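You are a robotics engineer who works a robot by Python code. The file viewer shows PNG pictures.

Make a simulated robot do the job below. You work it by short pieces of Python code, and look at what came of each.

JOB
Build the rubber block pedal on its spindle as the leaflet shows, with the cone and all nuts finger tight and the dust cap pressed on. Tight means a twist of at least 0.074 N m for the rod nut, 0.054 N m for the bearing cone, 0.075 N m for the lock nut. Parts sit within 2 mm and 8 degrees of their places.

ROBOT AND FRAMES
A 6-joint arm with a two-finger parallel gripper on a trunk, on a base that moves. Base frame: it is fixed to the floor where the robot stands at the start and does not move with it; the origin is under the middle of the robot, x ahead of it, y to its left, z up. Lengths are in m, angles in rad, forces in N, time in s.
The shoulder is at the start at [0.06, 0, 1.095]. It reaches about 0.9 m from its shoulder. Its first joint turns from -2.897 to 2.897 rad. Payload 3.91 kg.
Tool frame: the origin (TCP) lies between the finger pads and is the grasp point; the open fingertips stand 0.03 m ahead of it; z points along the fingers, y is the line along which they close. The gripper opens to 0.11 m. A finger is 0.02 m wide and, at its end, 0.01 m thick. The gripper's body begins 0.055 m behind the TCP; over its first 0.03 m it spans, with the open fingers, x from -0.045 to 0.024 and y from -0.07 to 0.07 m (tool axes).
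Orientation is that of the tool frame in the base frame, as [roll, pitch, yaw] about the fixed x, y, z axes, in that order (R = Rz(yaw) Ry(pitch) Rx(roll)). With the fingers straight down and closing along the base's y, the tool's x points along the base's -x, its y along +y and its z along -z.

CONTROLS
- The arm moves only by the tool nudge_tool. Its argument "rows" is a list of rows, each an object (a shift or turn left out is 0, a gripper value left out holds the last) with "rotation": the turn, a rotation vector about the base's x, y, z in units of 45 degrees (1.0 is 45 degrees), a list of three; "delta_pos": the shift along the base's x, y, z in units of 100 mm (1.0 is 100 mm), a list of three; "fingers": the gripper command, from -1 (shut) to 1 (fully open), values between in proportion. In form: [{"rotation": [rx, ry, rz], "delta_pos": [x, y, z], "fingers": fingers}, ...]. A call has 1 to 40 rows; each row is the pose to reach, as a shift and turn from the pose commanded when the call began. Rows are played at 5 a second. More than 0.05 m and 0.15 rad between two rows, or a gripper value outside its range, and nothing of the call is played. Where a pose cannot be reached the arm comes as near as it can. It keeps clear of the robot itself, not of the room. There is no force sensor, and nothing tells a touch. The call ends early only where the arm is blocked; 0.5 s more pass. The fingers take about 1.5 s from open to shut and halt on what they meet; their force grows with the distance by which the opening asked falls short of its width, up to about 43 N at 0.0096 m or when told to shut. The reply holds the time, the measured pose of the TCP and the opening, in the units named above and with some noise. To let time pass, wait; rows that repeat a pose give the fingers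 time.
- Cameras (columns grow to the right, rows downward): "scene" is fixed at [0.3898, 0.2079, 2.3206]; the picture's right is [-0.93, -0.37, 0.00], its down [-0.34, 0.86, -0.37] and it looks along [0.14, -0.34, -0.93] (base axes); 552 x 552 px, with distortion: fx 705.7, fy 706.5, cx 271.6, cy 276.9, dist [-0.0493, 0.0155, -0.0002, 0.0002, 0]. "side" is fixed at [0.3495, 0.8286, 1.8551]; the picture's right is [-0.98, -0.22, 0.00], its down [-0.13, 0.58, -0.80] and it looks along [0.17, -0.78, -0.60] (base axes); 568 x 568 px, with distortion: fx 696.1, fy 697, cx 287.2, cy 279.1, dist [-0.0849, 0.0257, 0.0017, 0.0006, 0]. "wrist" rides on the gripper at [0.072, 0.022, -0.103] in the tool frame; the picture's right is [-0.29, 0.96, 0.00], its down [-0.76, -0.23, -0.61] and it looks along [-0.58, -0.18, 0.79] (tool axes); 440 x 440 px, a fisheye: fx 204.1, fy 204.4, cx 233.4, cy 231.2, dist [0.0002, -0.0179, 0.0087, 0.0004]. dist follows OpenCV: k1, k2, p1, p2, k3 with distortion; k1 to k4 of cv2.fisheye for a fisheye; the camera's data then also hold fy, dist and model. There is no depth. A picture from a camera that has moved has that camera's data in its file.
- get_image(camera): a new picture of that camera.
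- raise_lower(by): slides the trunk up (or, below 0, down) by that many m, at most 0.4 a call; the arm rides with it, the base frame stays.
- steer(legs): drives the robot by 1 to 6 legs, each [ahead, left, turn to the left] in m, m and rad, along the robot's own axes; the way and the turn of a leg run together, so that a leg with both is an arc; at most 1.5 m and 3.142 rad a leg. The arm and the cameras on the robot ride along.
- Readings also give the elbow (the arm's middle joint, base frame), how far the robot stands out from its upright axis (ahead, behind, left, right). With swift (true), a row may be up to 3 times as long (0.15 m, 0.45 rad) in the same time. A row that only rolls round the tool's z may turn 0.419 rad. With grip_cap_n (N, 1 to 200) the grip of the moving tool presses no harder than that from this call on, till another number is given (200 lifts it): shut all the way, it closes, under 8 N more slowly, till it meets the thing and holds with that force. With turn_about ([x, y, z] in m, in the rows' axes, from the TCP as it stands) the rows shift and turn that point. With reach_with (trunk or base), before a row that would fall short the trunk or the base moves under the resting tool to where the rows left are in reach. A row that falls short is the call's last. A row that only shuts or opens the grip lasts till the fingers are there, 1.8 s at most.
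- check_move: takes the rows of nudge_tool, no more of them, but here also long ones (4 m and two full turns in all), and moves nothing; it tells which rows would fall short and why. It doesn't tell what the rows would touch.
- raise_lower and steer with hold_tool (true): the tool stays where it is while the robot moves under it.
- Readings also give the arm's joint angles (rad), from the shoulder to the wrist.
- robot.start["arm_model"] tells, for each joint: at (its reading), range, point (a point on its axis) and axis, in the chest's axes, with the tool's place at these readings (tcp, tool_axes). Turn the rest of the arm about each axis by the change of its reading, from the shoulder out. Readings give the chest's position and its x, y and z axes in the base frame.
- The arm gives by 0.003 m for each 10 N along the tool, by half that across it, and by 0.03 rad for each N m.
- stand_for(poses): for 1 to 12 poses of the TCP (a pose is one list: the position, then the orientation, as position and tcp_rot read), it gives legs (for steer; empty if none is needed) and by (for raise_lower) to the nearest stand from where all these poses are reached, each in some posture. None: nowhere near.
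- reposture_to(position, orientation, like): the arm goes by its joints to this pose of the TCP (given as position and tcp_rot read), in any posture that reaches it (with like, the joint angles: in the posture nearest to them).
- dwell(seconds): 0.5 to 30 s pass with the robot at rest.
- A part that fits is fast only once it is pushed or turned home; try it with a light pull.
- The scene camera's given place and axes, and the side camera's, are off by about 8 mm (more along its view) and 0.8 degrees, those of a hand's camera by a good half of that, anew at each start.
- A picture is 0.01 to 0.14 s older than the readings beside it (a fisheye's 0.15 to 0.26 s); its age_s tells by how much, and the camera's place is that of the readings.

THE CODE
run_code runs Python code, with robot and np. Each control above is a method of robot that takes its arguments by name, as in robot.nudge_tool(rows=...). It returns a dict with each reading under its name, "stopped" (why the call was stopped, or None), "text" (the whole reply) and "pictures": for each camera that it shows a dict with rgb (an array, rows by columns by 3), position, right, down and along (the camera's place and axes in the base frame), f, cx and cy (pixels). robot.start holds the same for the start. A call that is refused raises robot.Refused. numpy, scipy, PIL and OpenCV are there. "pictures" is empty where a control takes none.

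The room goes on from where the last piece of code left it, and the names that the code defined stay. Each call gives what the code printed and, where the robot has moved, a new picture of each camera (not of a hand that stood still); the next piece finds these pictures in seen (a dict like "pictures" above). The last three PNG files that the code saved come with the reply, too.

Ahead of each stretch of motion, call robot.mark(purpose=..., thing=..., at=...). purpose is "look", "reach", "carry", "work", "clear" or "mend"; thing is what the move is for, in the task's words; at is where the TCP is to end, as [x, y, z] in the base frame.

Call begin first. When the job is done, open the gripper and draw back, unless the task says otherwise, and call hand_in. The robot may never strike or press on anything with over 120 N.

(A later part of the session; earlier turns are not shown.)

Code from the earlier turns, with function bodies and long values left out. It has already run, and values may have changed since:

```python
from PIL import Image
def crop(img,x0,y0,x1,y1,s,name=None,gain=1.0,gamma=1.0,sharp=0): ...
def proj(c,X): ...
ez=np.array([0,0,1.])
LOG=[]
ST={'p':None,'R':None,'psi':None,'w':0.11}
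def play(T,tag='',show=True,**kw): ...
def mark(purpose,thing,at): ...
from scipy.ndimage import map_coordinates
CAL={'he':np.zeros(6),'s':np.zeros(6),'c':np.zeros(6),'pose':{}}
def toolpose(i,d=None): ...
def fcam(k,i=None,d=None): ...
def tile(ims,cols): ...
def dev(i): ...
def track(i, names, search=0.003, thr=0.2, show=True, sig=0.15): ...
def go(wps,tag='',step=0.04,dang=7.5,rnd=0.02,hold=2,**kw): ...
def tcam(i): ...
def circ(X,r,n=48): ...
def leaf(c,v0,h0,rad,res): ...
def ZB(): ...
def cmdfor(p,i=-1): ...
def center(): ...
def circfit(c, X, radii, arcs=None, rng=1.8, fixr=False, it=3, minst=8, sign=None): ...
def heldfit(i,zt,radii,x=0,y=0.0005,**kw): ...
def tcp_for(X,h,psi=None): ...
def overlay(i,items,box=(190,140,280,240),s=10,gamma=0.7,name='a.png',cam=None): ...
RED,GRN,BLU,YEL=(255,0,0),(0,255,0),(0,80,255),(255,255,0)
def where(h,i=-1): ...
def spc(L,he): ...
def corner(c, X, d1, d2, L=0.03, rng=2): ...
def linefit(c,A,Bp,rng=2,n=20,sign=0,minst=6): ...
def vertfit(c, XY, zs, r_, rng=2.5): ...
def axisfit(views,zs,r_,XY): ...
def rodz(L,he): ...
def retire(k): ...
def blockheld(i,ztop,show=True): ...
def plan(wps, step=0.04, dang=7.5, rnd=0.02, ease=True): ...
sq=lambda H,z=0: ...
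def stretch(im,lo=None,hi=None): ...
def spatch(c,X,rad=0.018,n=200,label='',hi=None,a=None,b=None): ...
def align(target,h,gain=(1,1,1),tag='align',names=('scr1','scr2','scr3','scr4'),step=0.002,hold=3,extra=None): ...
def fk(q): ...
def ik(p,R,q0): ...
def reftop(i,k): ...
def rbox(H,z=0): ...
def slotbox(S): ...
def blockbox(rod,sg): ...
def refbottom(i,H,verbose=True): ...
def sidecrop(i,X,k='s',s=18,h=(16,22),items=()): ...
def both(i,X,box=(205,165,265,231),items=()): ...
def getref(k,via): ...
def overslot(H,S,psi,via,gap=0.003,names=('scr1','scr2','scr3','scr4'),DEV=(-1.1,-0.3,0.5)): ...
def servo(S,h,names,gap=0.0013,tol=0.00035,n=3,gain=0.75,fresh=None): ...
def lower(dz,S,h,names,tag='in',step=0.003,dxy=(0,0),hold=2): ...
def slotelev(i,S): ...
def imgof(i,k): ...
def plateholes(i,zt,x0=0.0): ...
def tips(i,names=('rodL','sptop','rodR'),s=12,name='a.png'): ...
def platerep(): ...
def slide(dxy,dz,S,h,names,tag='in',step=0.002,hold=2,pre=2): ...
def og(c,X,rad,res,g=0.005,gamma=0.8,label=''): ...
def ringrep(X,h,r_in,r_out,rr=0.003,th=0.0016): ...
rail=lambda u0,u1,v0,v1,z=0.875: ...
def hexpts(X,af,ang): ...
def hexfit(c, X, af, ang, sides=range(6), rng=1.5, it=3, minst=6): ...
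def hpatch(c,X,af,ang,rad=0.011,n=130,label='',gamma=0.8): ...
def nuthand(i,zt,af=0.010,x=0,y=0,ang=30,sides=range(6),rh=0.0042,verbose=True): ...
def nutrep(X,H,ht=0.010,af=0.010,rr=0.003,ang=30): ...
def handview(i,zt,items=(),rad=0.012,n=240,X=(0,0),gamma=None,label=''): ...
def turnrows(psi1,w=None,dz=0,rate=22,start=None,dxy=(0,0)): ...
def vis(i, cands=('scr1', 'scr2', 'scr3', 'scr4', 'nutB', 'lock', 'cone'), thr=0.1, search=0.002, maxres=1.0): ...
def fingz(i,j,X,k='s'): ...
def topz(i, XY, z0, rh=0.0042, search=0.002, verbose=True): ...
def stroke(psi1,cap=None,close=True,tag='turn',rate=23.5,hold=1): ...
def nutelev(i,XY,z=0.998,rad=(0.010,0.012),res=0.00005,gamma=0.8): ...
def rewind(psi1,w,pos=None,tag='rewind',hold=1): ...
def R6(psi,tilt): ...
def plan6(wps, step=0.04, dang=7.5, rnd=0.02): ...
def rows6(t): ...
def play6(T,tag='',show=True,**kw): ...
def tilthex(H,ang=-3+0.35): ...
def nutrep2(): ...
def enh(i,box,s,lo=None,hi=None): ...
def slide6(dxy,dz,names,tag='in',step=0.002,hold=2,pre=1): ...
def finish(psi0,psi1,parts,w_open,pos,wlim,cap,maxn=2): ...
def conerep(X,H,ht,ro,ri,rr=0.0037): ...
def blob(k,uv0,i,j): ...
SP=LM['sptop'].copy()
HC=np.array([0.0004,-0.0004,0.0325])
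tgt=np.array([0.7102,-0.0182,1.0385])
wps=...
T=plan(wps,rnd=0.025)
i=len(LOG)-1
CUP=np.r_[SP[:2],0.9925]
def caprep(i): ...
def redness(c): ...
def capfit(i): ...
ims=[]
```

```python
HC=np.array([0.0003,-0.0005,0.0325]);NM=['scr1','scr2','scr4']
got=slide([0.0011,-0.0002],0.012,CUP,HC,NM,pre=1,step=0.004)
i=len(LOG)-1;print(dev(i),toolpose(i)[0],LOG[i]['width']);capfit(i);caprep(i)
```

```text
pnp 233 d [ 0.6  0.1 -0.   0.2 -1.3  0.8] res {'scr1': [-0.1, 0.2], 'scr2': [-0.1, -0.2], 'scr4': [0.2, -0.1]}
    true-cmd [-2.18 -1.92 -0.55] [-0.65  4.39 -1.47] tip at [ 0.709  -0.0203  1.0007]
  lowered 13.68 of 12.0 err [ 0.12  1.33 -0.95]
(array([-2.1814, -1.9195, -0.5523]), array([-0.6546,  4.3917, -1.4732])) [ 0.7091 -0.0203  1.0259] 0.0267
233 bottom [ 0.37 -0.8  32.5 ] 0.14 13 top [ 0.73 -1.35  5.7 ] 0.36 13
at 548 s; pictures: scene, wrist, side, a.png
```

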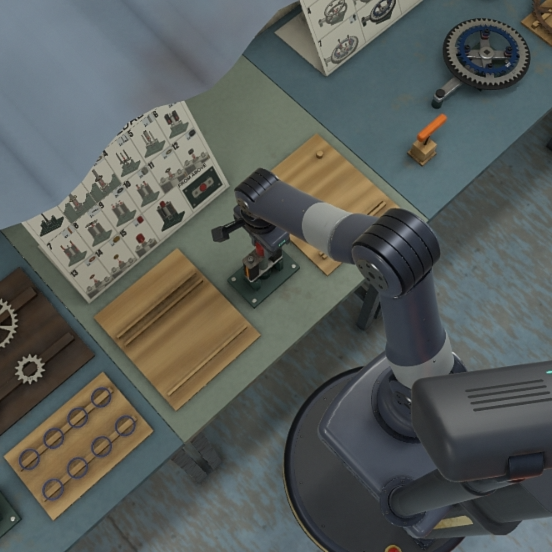

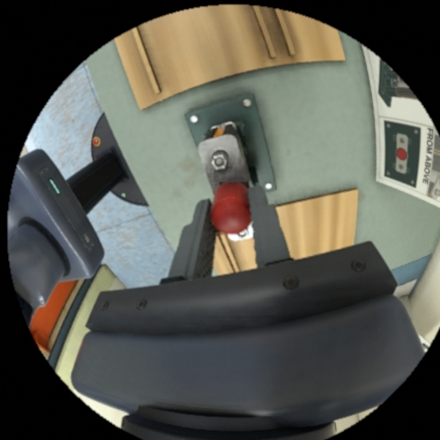

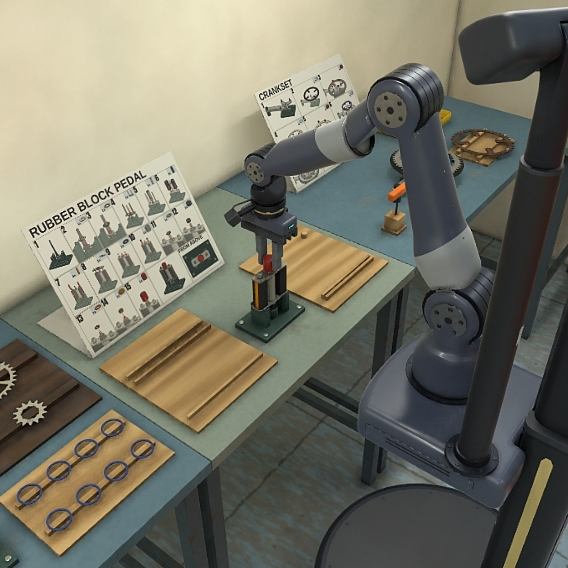

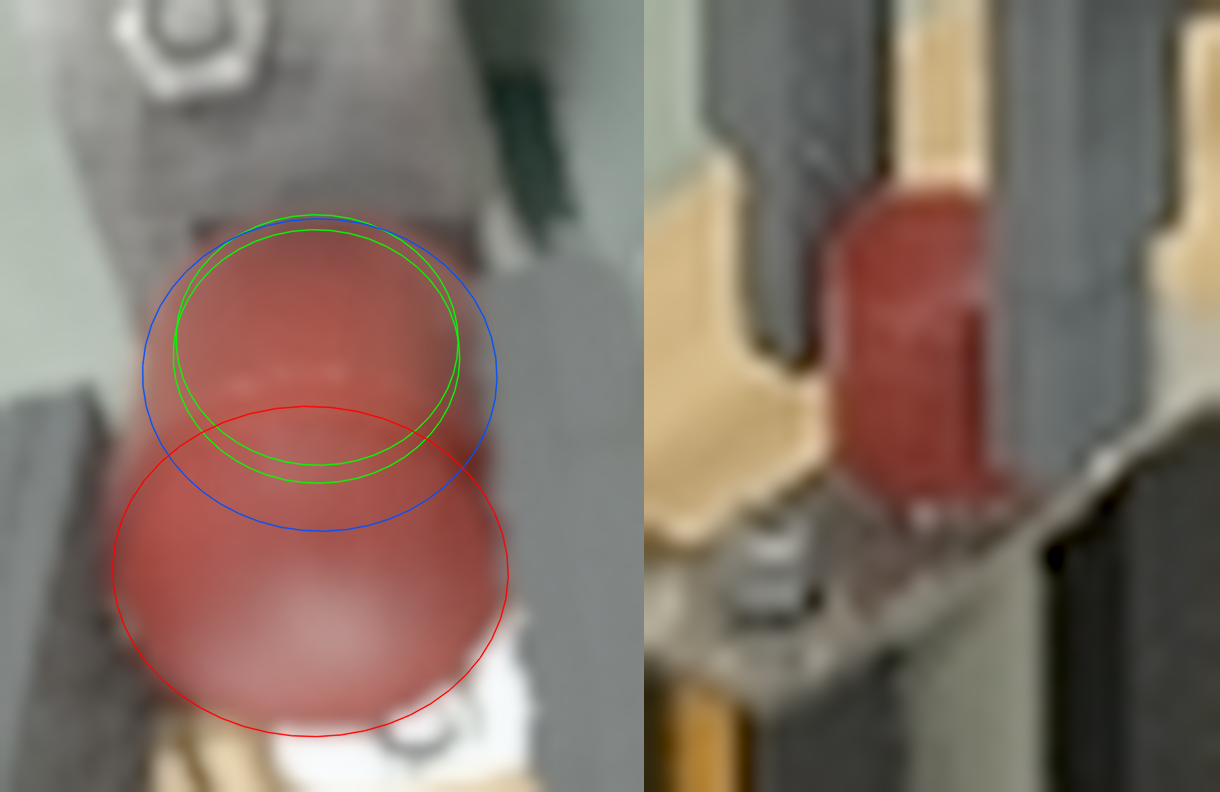

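```python
mark('work','dust cap',[0.7113,-0.0175,1.016])
got=slide([0.0001,0.0009],0.0035,CUP,HC,NM,pre=2,step=0.002)
i=len(LOG)-1;print(dev(i),toolpose(i)[0],LOG[i]['width']);capfit(i);caprep(i)
```

```text
pnp 234 d [-0.2  0.6 -0.2  1.   0.3 -0.2] res {'scr1': [-0.1, 0.1], 'scr2': [0.0, -0.2], 'scr4': [0.0, 0.0]}
    true-cmd [-1.43 -1.3   1.19] [-0.64  6.04 -1.73] tip at [ 0.7098 -0.0188  0.999 ]
  lowered 1.75 of 3.5 err [-0.68 -0.19  0.8 ]
(array([-1.4287, -1.3034,  1.1918]), array([-0.6439,  6.039 , -1.7259])) [ 0.71   -0.0188  1.0242] 0.0267
234 bottom [ 0.88 -0.3  32.5 ] 0.17 15 top [ 0.64 -1.12  5.7 ] 0.32 13
at 549 s; pictures: scene, wrist, side, a.png
```

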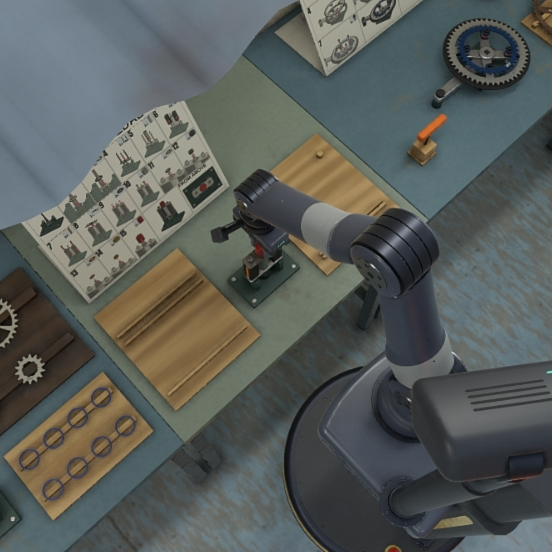

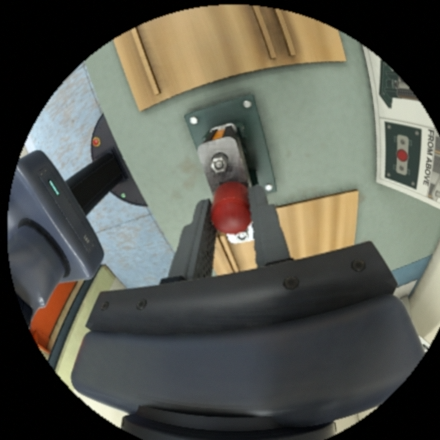

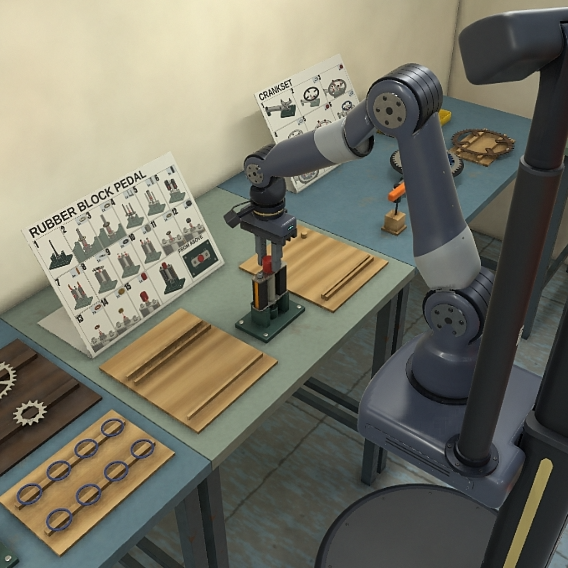

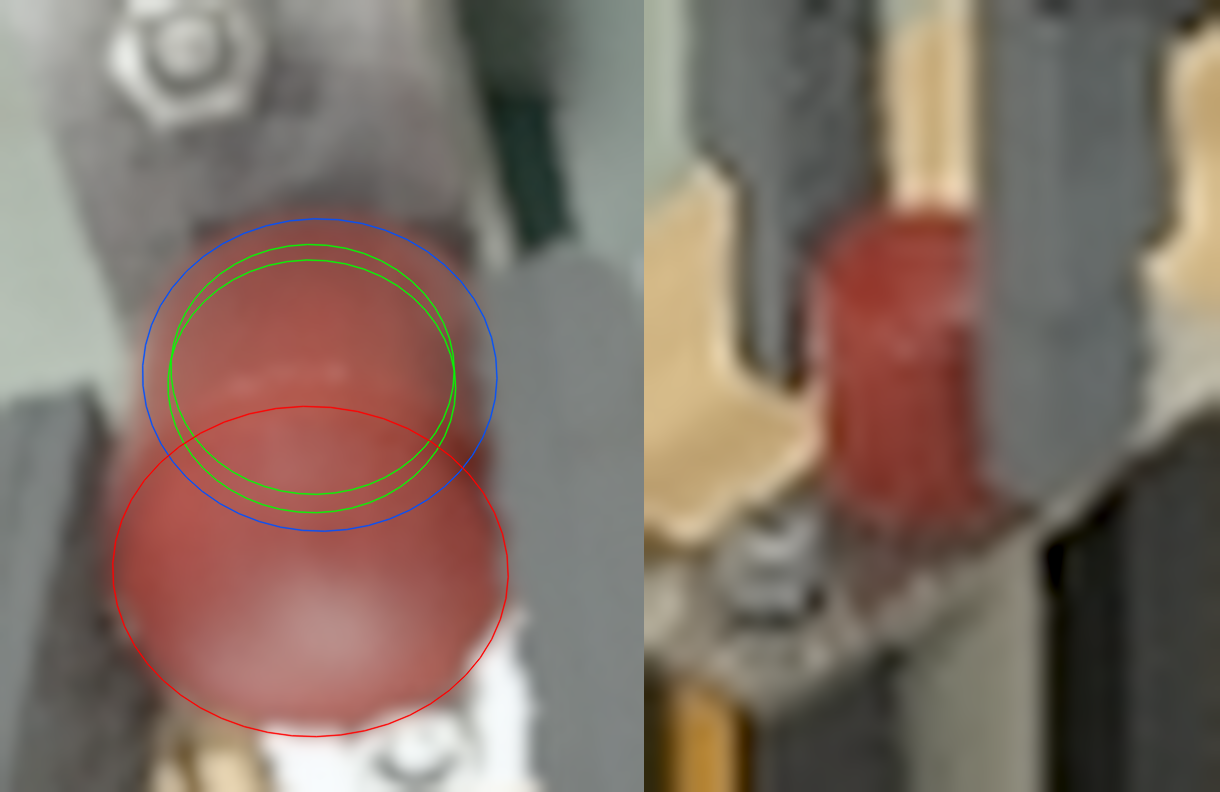

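```python
got=slide([-0.0004,-0.0001],0.005,CUP,HC,NM,pre=1,step=0.002)
i=len(LOG)-1;print(dev(i),toolpose(i)[0],LOG[i]['width']);capfit(i);caprep(i)
```

```text
pnp 235 d [-0.2  0.3 -0.1  0.4  0.3  0.4] res {'scr1': [-0.1, -0.0], 'scr2': [0.1, -0.0], 'scr4': [0.0, 0.0]}
    true-cmd [-1.25 -1.09  4.19] [ 0.24  4.27 -1.91] tip at [ 0.7096 -0.0187  0.997 ]
  lowered 2.0 of 5.0 err [-0.51 -0.33  2.81]
(array([-1.2515, -1.0913,  4.1901]), array([ 0.2353,  4.2725, -1.9089])) [ 0.7097 -0.0187  1.0222] 0.0267
235 bottom [ 0.87 -0.62 32.5 ] 0.16 15 top [ 0.58 -0.89  5.7 ] 0.23 13
at 550 s; pictures: scene, wrist, side, a.png
```

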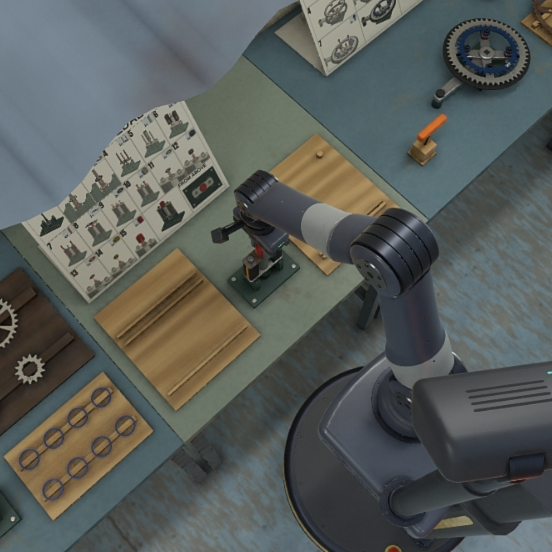

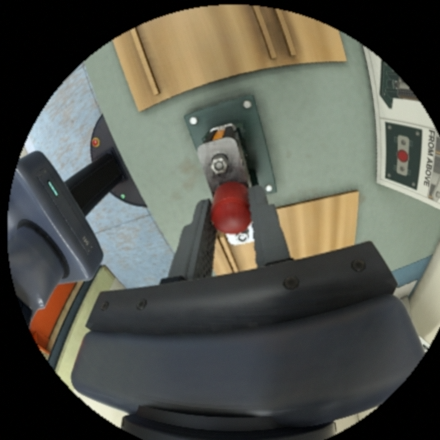

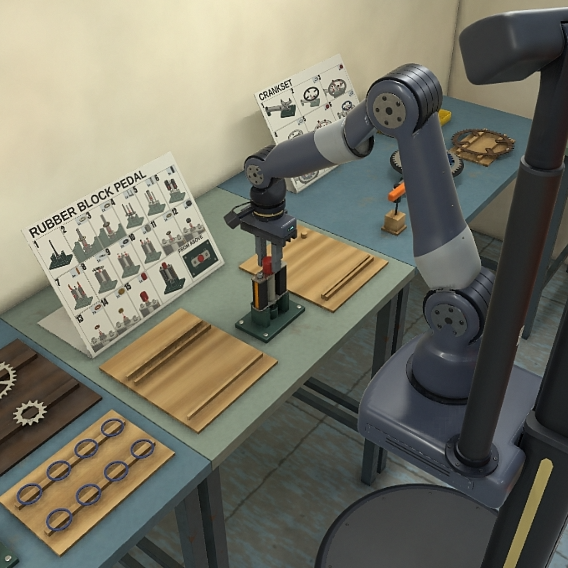

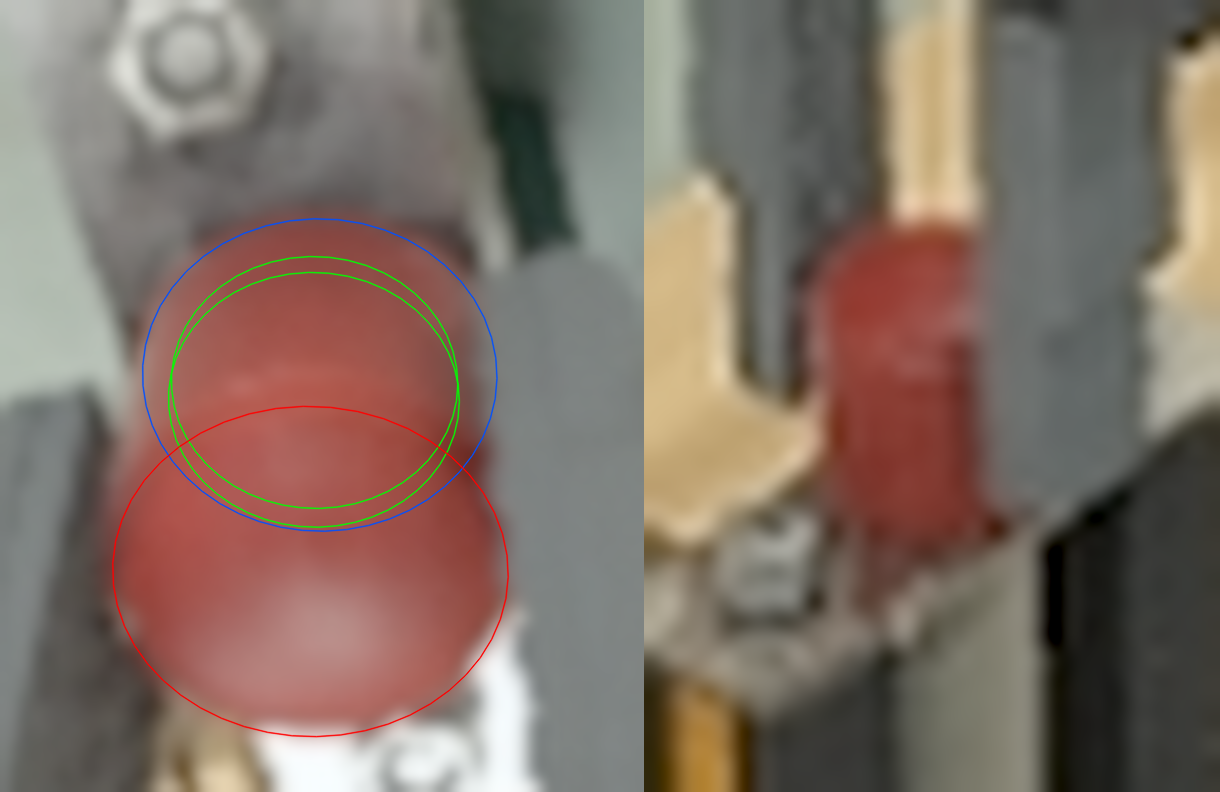

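```python
z0=where(HC)[2]
T=plan([(ST['p']+[-0.0002,-0.0001,-0.006],None,None)],step=0.002);T=np.vstack([T,T[-1:],T[-1:]])
e=play(T,'cap press',grip_cap_n=35,show=False)
i=len(LOG)-1;track(i,NM,thr=0.1,search=0.0015)
print('lowered',(z0-where(HC)[2])*1e3,where(HC),dev(i),LOG[i]['width']);capfit(i);caprep(i)
```

```text
pnp 236 d [ 0.1  0.1  0.2  0.3 -0.3 -0.3] res {'scr1': [0.0, 0.1], 'scr2': [-0.1, -0.1], 'scr4': [0.1, 0.0]}
    true-cmd [-1.23 -1.08  9.27] [-0.32  2.3  -2.32] tip at [ 0.7095 -0.0188  0.9961]
lowered 0.9218346914151576 [ 0.709  -0.0185  0.9888] (array([-1.232 , -1.077 ,  9.2696]), array([-0.3211,  2.2993, -2.3184])) 0.0266
236 bottom [ 0.68 -0.58 32.5 ] 0.23 13 top [ 0.02 -0.67  5.7 ] 0.1 13
at 552 s; pictures: scene, wrist, side, a.png
```

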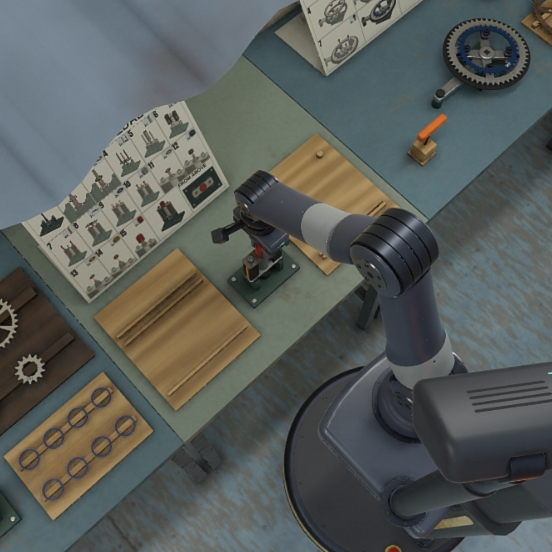

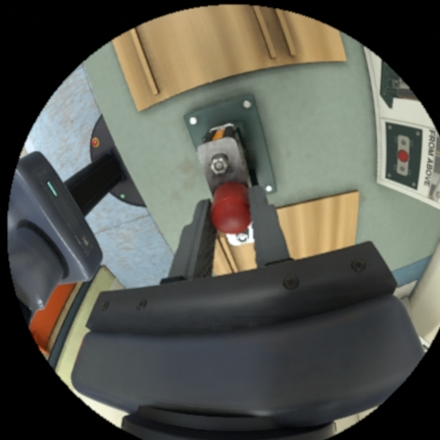

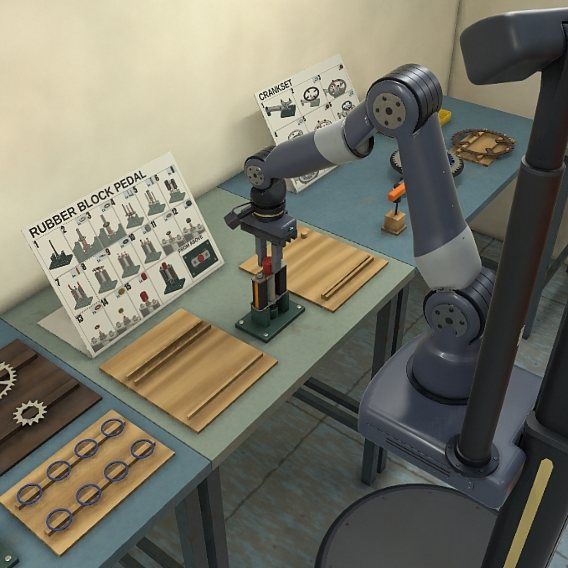

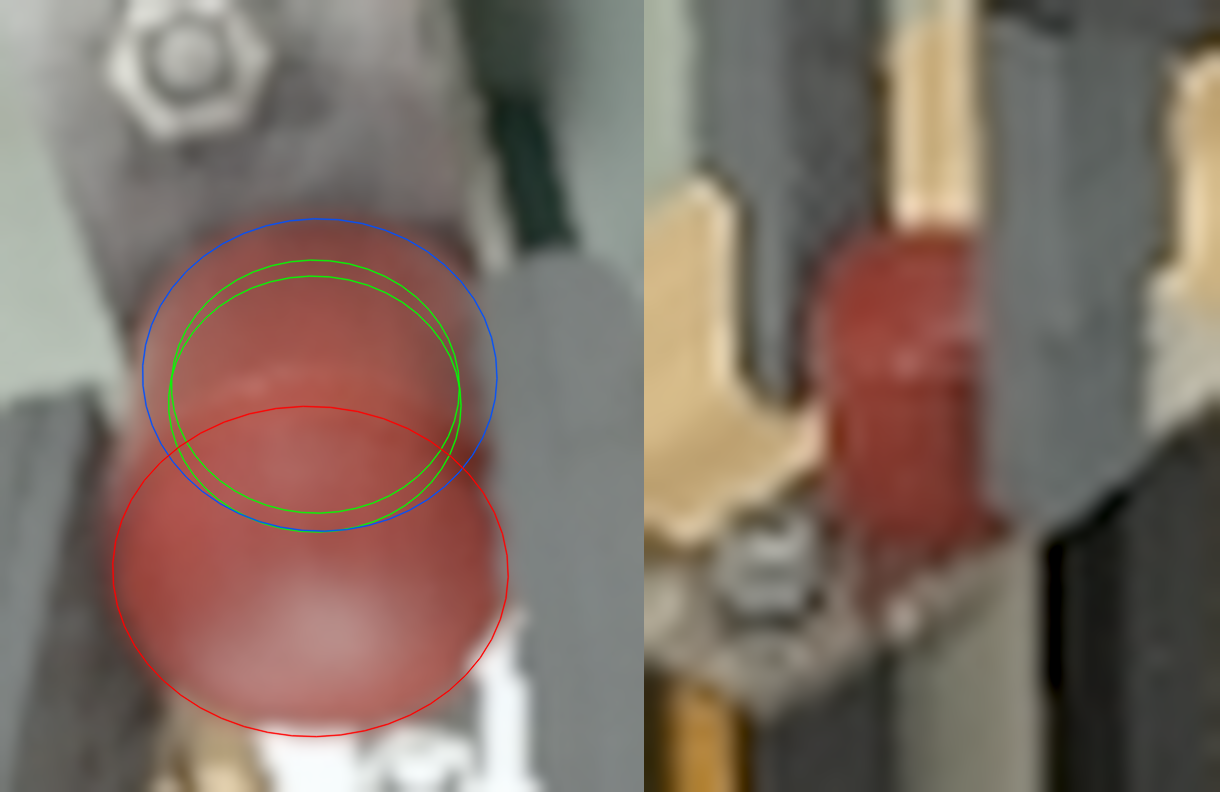

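```python
T=plan([(np.r_[ST['p'][:2],1.0203],None,None)],step=0.004);T=np.vstack([T,T[-1:]])
play(T,'cap unload',show=False)
i0=len(LOG)-1;track(i0,NM,thr=0.1,search=0.0015);print(where(HC),dev(i0));capfit(i0)
mark('work','dust cap',np.r_[ST['p'][:2],1.0265])
q=np.r_[ST['p'],ST['psi'],0.0]
T=plan([(np.r_[ST['p'][:2],1.0265],None,None)],step=0.002);T=np.vstack([q,T,T[-1:],T[-1:]])
play(T,'cap pull',grip_cap_n=2.5,show=False)
i=len(LOG)-1;track(i,NM,thr=0.1,search=0.0015);print(where(HC),dev(i),LOG[i]['width'])
X=CUP+[0,0,0.01]
its=[(circ(np.r_[SP[:2],0.9897],0.0136),BLU),(circ(np.r_[SP[:2],1.0165],0.013),GRN)]
a=[sidecrop(j,X,s=14,items=its) for j in (236,i0,i)]
b=[overlay(j,[('w',P,c_) for P,c_ in its],box=(205,165,260,240),s=8,name=None) for j in (236,i0,i)]
Image.fromarray(tile(a+b,3)).save('a.png')
```

```text
pnp 237 d [-0.2 -0.3  0.2 -0.9  0.3 -0.3] res {'scr1': [-0.0, 0.1], 'scr2': [-0.0, -0.1], 'scr4': [0.0, 0.0]}
    true-cmd [-0.84 -0.85  0.9 ] [-2.75  5.9  -1.67] tip at [ 0.7098 -0.0186  0.996 ]
[ 0.7093 -0.0183  0.9887] (array([-0.8365, -0.8478,  0.9027]), array([-2.7523,  5.9029, -1.6665]))
237 bottom [ 0.61 -0.81 32.5 ] 0.1 13 top [-0.04 -0.71  5.7 ] 0.17 13
pnp 238 d [ 0.3 -0.5 -0.3 -0.9 -0.6 -0.9] res {'scr1': [0.0, 0.2], 'scr2': [0.0, -0.1], 'scr4': [-0.0, -0.1]}
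    true-cmd [-1.14 -1.57  1.06] [-2.56 -1.4  -2.59] tip at [ 0.7097 -0.0193  1.0024]
[ 0.7092 -0.019   0.9951] (array([-1.1406, -1.5667,  1.0601]), array([-2.5594, -1.4046, -2.5943])) 0.0275
at 555 s; pictures: scene, wrist, side, a.png
```

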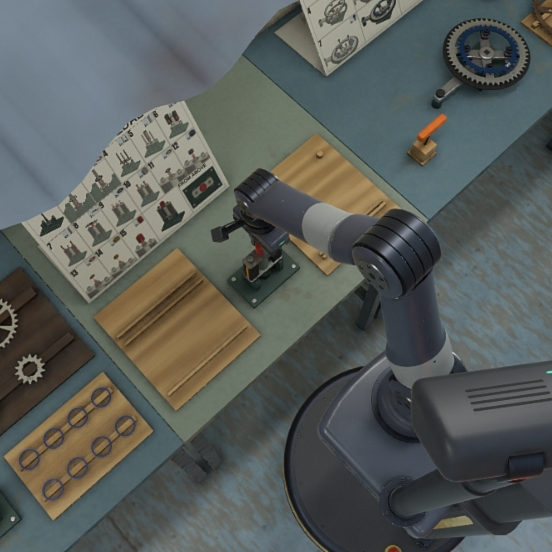

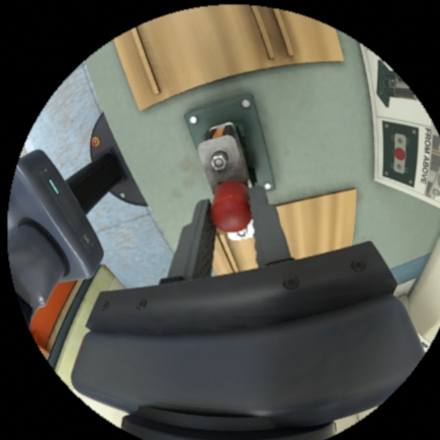

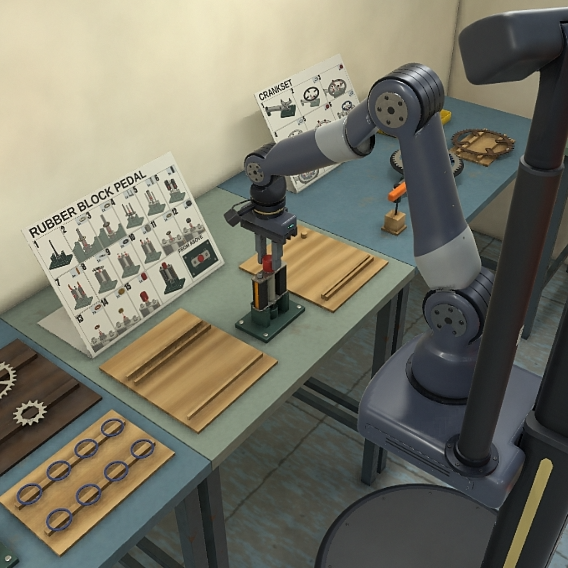

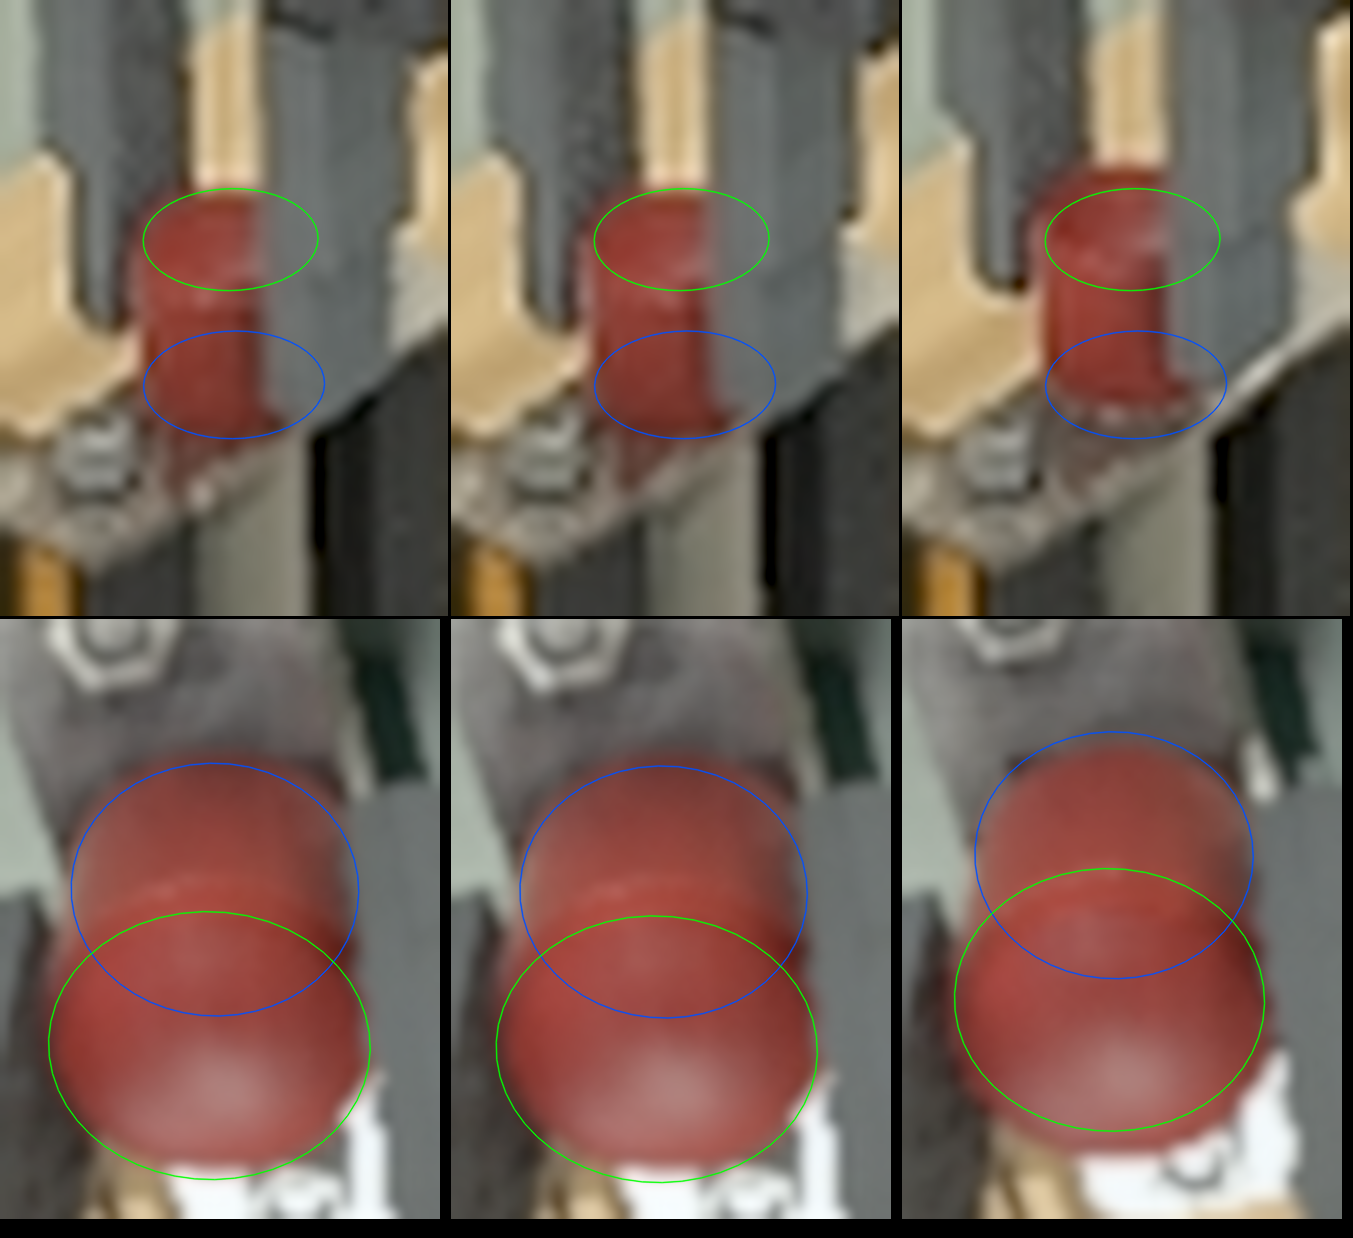

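```python
def capfit2(i,dz=0):
    tc=redness(tcam(i))
    Xb,_,eb,uvb=circfit(tc,[0.0005,0.0005,-0.0325-dz],[0.0136],arcs=[[(-60,45)]],fixr=True,minst=3,sign=[-1],rng=2.5)
    Xt,_,et,uvt=circfit(tc,[0.0003,0.0008,-0.0057-dz],[0.013],arcs=[[(135,225)]],fixr=True,minst=3,sign=[-1],rng=2.5)
    print(i,'dz',dz,'bottom',np.round(Xb*[1,-1,-1]*1e3,2),round(eb,2),len(uvb),'top',np.round(Xt*[1,-1,-1]*1e3,2),round(et,2),len(uvt));return Xb*[1,-1,-1],Xt*[1,-1,-1],np.vstack([uvb,uvt])
for dz in (0,0.001,0.002,0.003):capfit2(238,dz)
# cap top in the side camera, column profile
def prof(j):
    c=fcam('s',j);zs=np.arange(1.008,1.030,0.0001)
    P=np.array([[0.7086+0.0128*np.cos(a),-0.01875+0.0128*np.sin(a)] for a in np.radians([0])])
    d=c['position']-SP;d[2]=0;d/=np.linalg.norm(d);side=np.cross(ez,d)
    out=[]
    for s_ in (-0.004,-0.002,0.0):
        Q=np.r_[SP[:2],0]-d*0.0125+side*s_;uv=proj(c,np.c_[np.tile(Q[:2],(len(zs),1)),zs])
        g=map_coordinates(c['rgb'][...,1].astype(float),[uv[:,1],uv[:,0]],order=1)
        lo,hi=g[:20].mean(),g[-10:].mean();k=np.argmax(g>(lo+hi)/2);out.append(zs[k])
    return np.round(out,4)
for j in range(233,239):print(j,prof(j),'TCP z',round(toolpose(j)[0][2],4),'diff',round((prof(j).mean()-toolpose(j)[0][2])*1e3,2),'w',LOG[j]['width'])
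ims=[overlay(j,[],box=(200,170,265,240),s=9,gamma=0.9,name=None) for j in (234,237,238)]
Image.fromarray(tile(ims,3)).save('a.png')
```

```text
238 dz 0 bottom [ 1.23  0.17 32.5 ] 0.15 15 top [ 1.94 -0.71  5.7 ] 0.18 13
238 dz 0.001 bottom [ 0.93 -0.29 33.5 ] 0.26 15 top [ 1.2  -0.93  6.7 ] 0.17 13
238 dz 0.002 bottom [ 0.39 -0.05 34.5 ] 0.15 15 top [ 0.46 -1.15  7.7 ] 0.15 13
238 dz 0.003 bottom [ 0.08 -0.46 35.5 ] 0.24 15 top [-0.29 -1.4   8.7 ] 0.15 13
233 [1.0217 1.0221 1.0223] TCP z 1.0259 diff -3.91 w 0.0267
234 [1.0191 1.0195 1.0194] TCP z 1.0242 diff -4.86 w 0.0267
235 [1.0171 1.0175 1.0175] TCP z 1.0222 diff -4.82 w 0.0267
236 [1.0164 1.0167 1.0167] TCP z 1.0213 diff -4.67 w 0.0266
237 [1.0167 1.0169 1.0168] TCP z 1.0212 diff -4.4 w 0.0266
238 [1.0213 1.0215 1.0214] TCP z 1.0276 diff -6.16 w 0.0275
at 555 s; pictures: a.png
```

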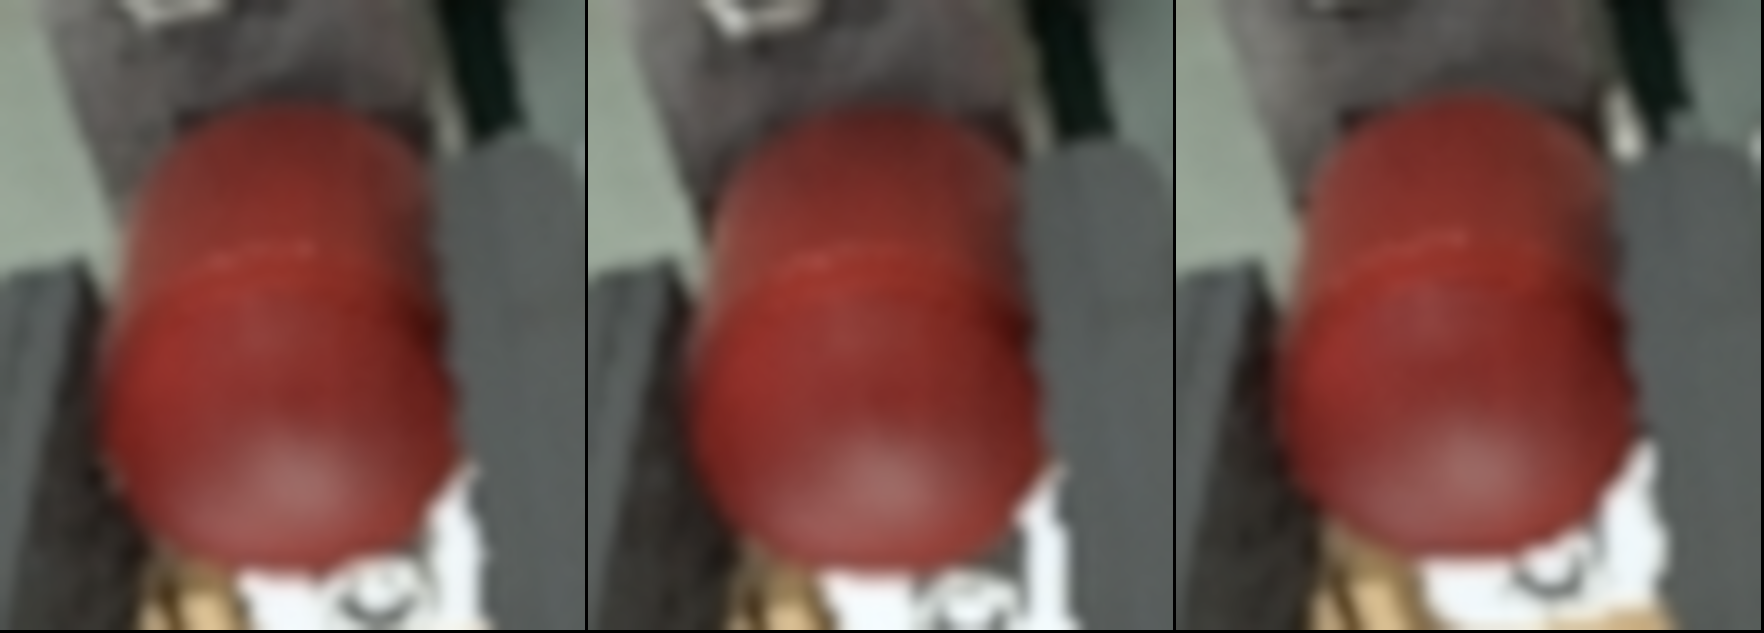

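```python
HC=np.array([0.0004,-0.0007,0.0342])
mark('mend','dust cap',np.r_[ST['p'][:2],1.012])
q=np.r_[ST['p'],ST['psi'],0.0]
top=np.r_[ST['p'][:2],1.050]
T1=plan([(top,None,None)],step=0.012)
T1=np.vstack([q,T1,T1[-1:]])
p0=ST['p'].copy();ST['p']=top.copy();T2=plan([(np.r_[p0[:2],1.0278],None,None)],step=0.007);ST['p']=p0
e=play(np.vstack([T1,T2,T2[-1:],T2[-1:]]),'cap again',grip_cap_n=35)
i=len(LOG)-1;track(i,NM,thr=0.1,search=0.002)
print('err',(CUP-where(HC))*1e3,dev(i),prof(i),toolpose(i)[0]);capfit2(i,0.0017)
both(i,CUP+[0,0,0.008],box=(200,160,265,240),items=[('w',circ(CUP,0.011),GRN),('t',circ(HC,0.0136),BLU),('t',circ(HC+[0,-0.0002,-0.0268],0.013),RED)])
```

```text
239 cap again t 557.4 cmd [ 0.7108 -0.0177  1.0278] -90.0 read-cmd mm [-1.03 -0.3  -0.6 ] mrad [-1.  -0.6 -0.8] w 0.0264 j [-0.038, 0.499, 0.0, 1.6, -0.002, 1.042, 1.604] chest z 1.0947
    cam in cmd tool [  71.78   20.02 -102.9 ]  in read tool [  72.     21.06 -103.56] rot [  451.4   609.4 -1791.2] [  450.3   609.  -1790.3]
pnp 239 d [ 0.5 -0.6 -0.3 -0.6 -0.9  0.1] res {'scr1': [0.1, 0.0], 'scr2': [-0.0, 0.1], 'scr4': [-0.0, -0.1]}
    true-cmd [-0.7  -0.93 -0.32] [-3.48 -0.69 -0.81] tip at [ 0.7101 -0.0187  1.0023]
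err [-0.8304 -0.3656 -0.7794] (array([-0.6952, -0.9265, -0.3189]), array([-3.4802, -0.6863, -0.81  ])) [1.0214 1.0215 1.0212] [ 0.7101 -0.0186  1.0275]
239 dz 0.0017 bottom [ 1.05 -1.17 34.2 ] 0.15 14 top [ 0.54 -1.05  7.4 ] 0.07 13
at 557 s; pictures: scene, wrist, side, a.png
```

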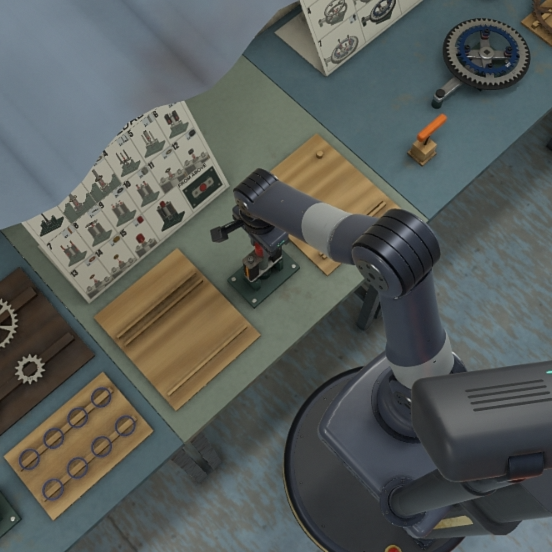

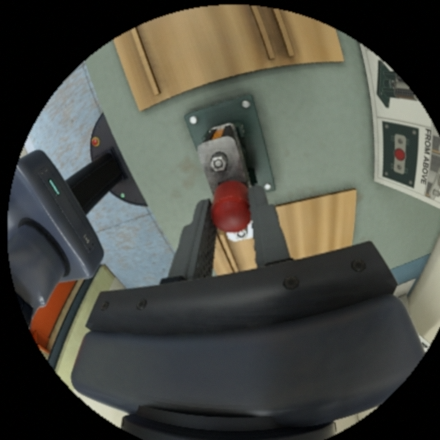

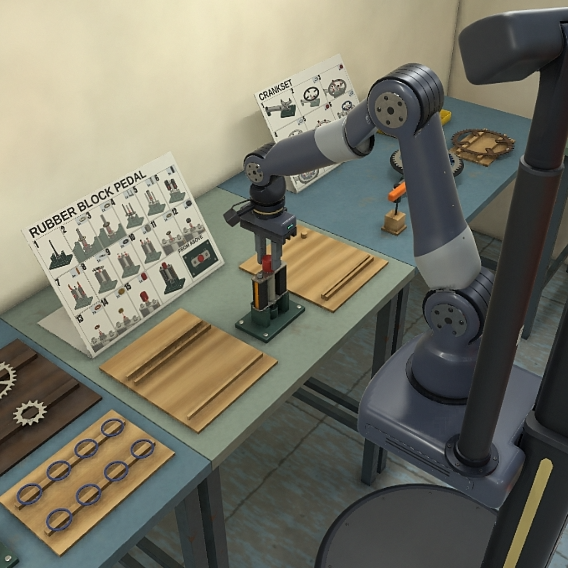

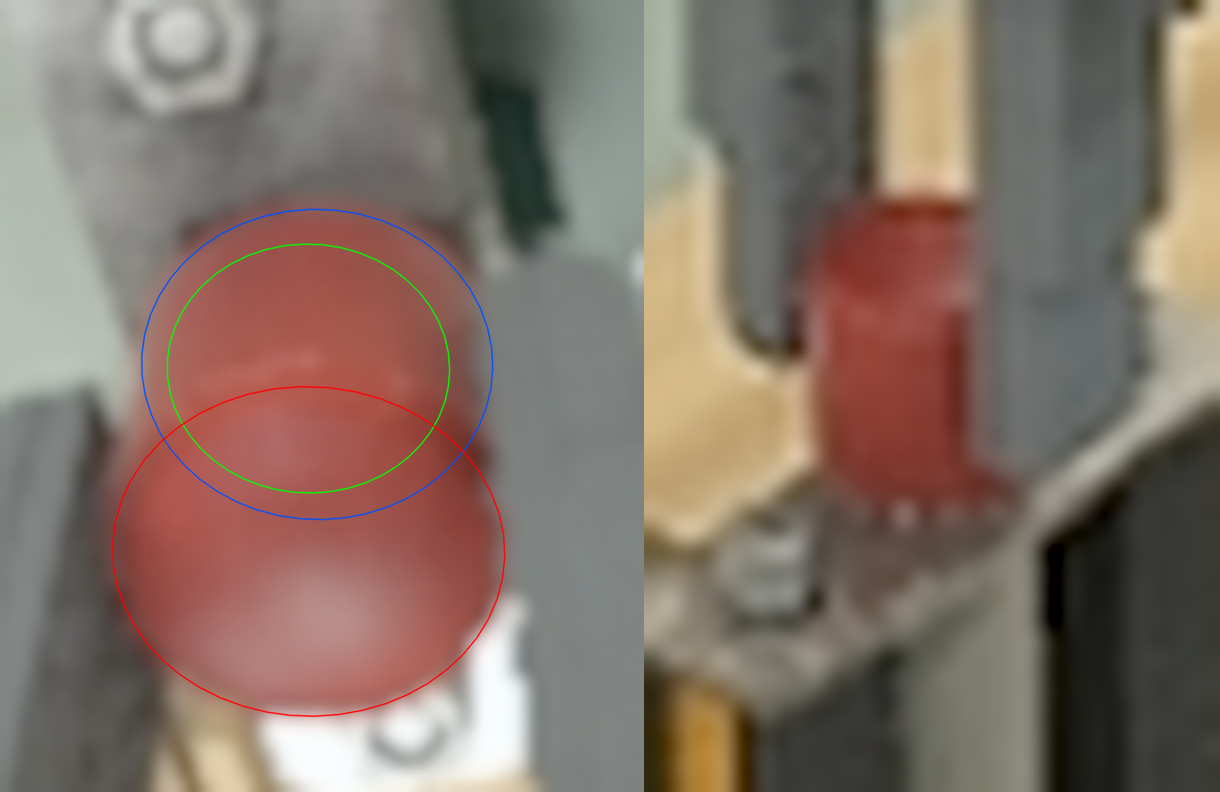

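```python
mark('work','dust cap',[0.7103,-0.0181,1.0105])
def st(j=-1):
    j%=len(LOG);track(j,NM,thr=0.1,search=0.002) if j not in CAL['pose'] else None
    print(j,'cmd z',round(LOG[j]['cmd_p'][2],4),'TCP',np.round(toolpose(j)[0],4),'dev',np.round(dev(j)[0],2),'cap top',round(prof(j).mean(),5),'in hand',round((prof(j).mean()-toolpose(j)[0][2])*1e3,2),'w',LOG[j]['width'])
got=slide([-0.0005,-0.0004],0.007,CUP,HC,NM,pre=1,step=0.002,hold=1);st()
if abs(CUP-where(HC))[:2].max()<0.001:
    T=plan([(np.r_[ST['p'][:2],1.0100],None,None)],step=0.003);T=np.vstack([T,T[-1:],T[-1:],T[-1:]])
    play(T,'cap press',grip_cap_n=43,show=False);st()
i=len(LOG)-1;capfit2(i,0.0017)
a=[sidecrop(j,X,s=14,items=its) for j in (236,i-1,i)]
b=[overlay(j,[('w',P,c_) for P,c_ in its],box=(205,165,260,240),s=8,name=None) for j in (236,i-1,i)]
Image.fromarray(tile(a+b,3)).save('a.png')
```

```text
pnp 240 d [ 0.2 -0.5  0.5 -1.9 -0.9  1.9] res {'scr1': [-0.2, 0.1], 'scr2': [-0.0, -0.1], 'scr4': [0.3, 0.1]}
    true-cmd [-1.55 -0.78  2.96] [-4.34 -3.36 -0.84] tip at [ 0.7088 -0.019   0.9986]
  lowered 3.73 of 7.0 err [ 0.43 -0.08  2.95]
240 cmd z 1.0208 TCP [ 0.7088 -0.0189  1.0238] dev [-1.55 -0.78  2.96] cap top 1.01747 in hand -6.29 w 0.0264
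pnp 241 d [ 0.3  0.7 -0.1  1.3 -0.8 -1.1] res {'scr1': [-0.0, 0.1], 'scr2': [-0.0, -0.2], 'scr4': [0.0, -0.0]}
    true-cmd [-1.19 -1.02 12.7 ] [-1.63 -7.23 -2.37] tip at [ 0.7093 -0.0192  0.9975]
241 cmd z 1.01 TCP [ 0.7091 -0.0191  1.0227] dev [-1.19 -1.02 12.7 ] cap top 1.01657 in hand -6.14 w 0.0264
241 dz 0.0017 bottom [ 0.52 -0.41 34.2 ] 0.11 15 top [ 0.06 -0.42  7.4 ] 0.19 13
at 561 s; pictures: scene, wrist, side, a.png
```

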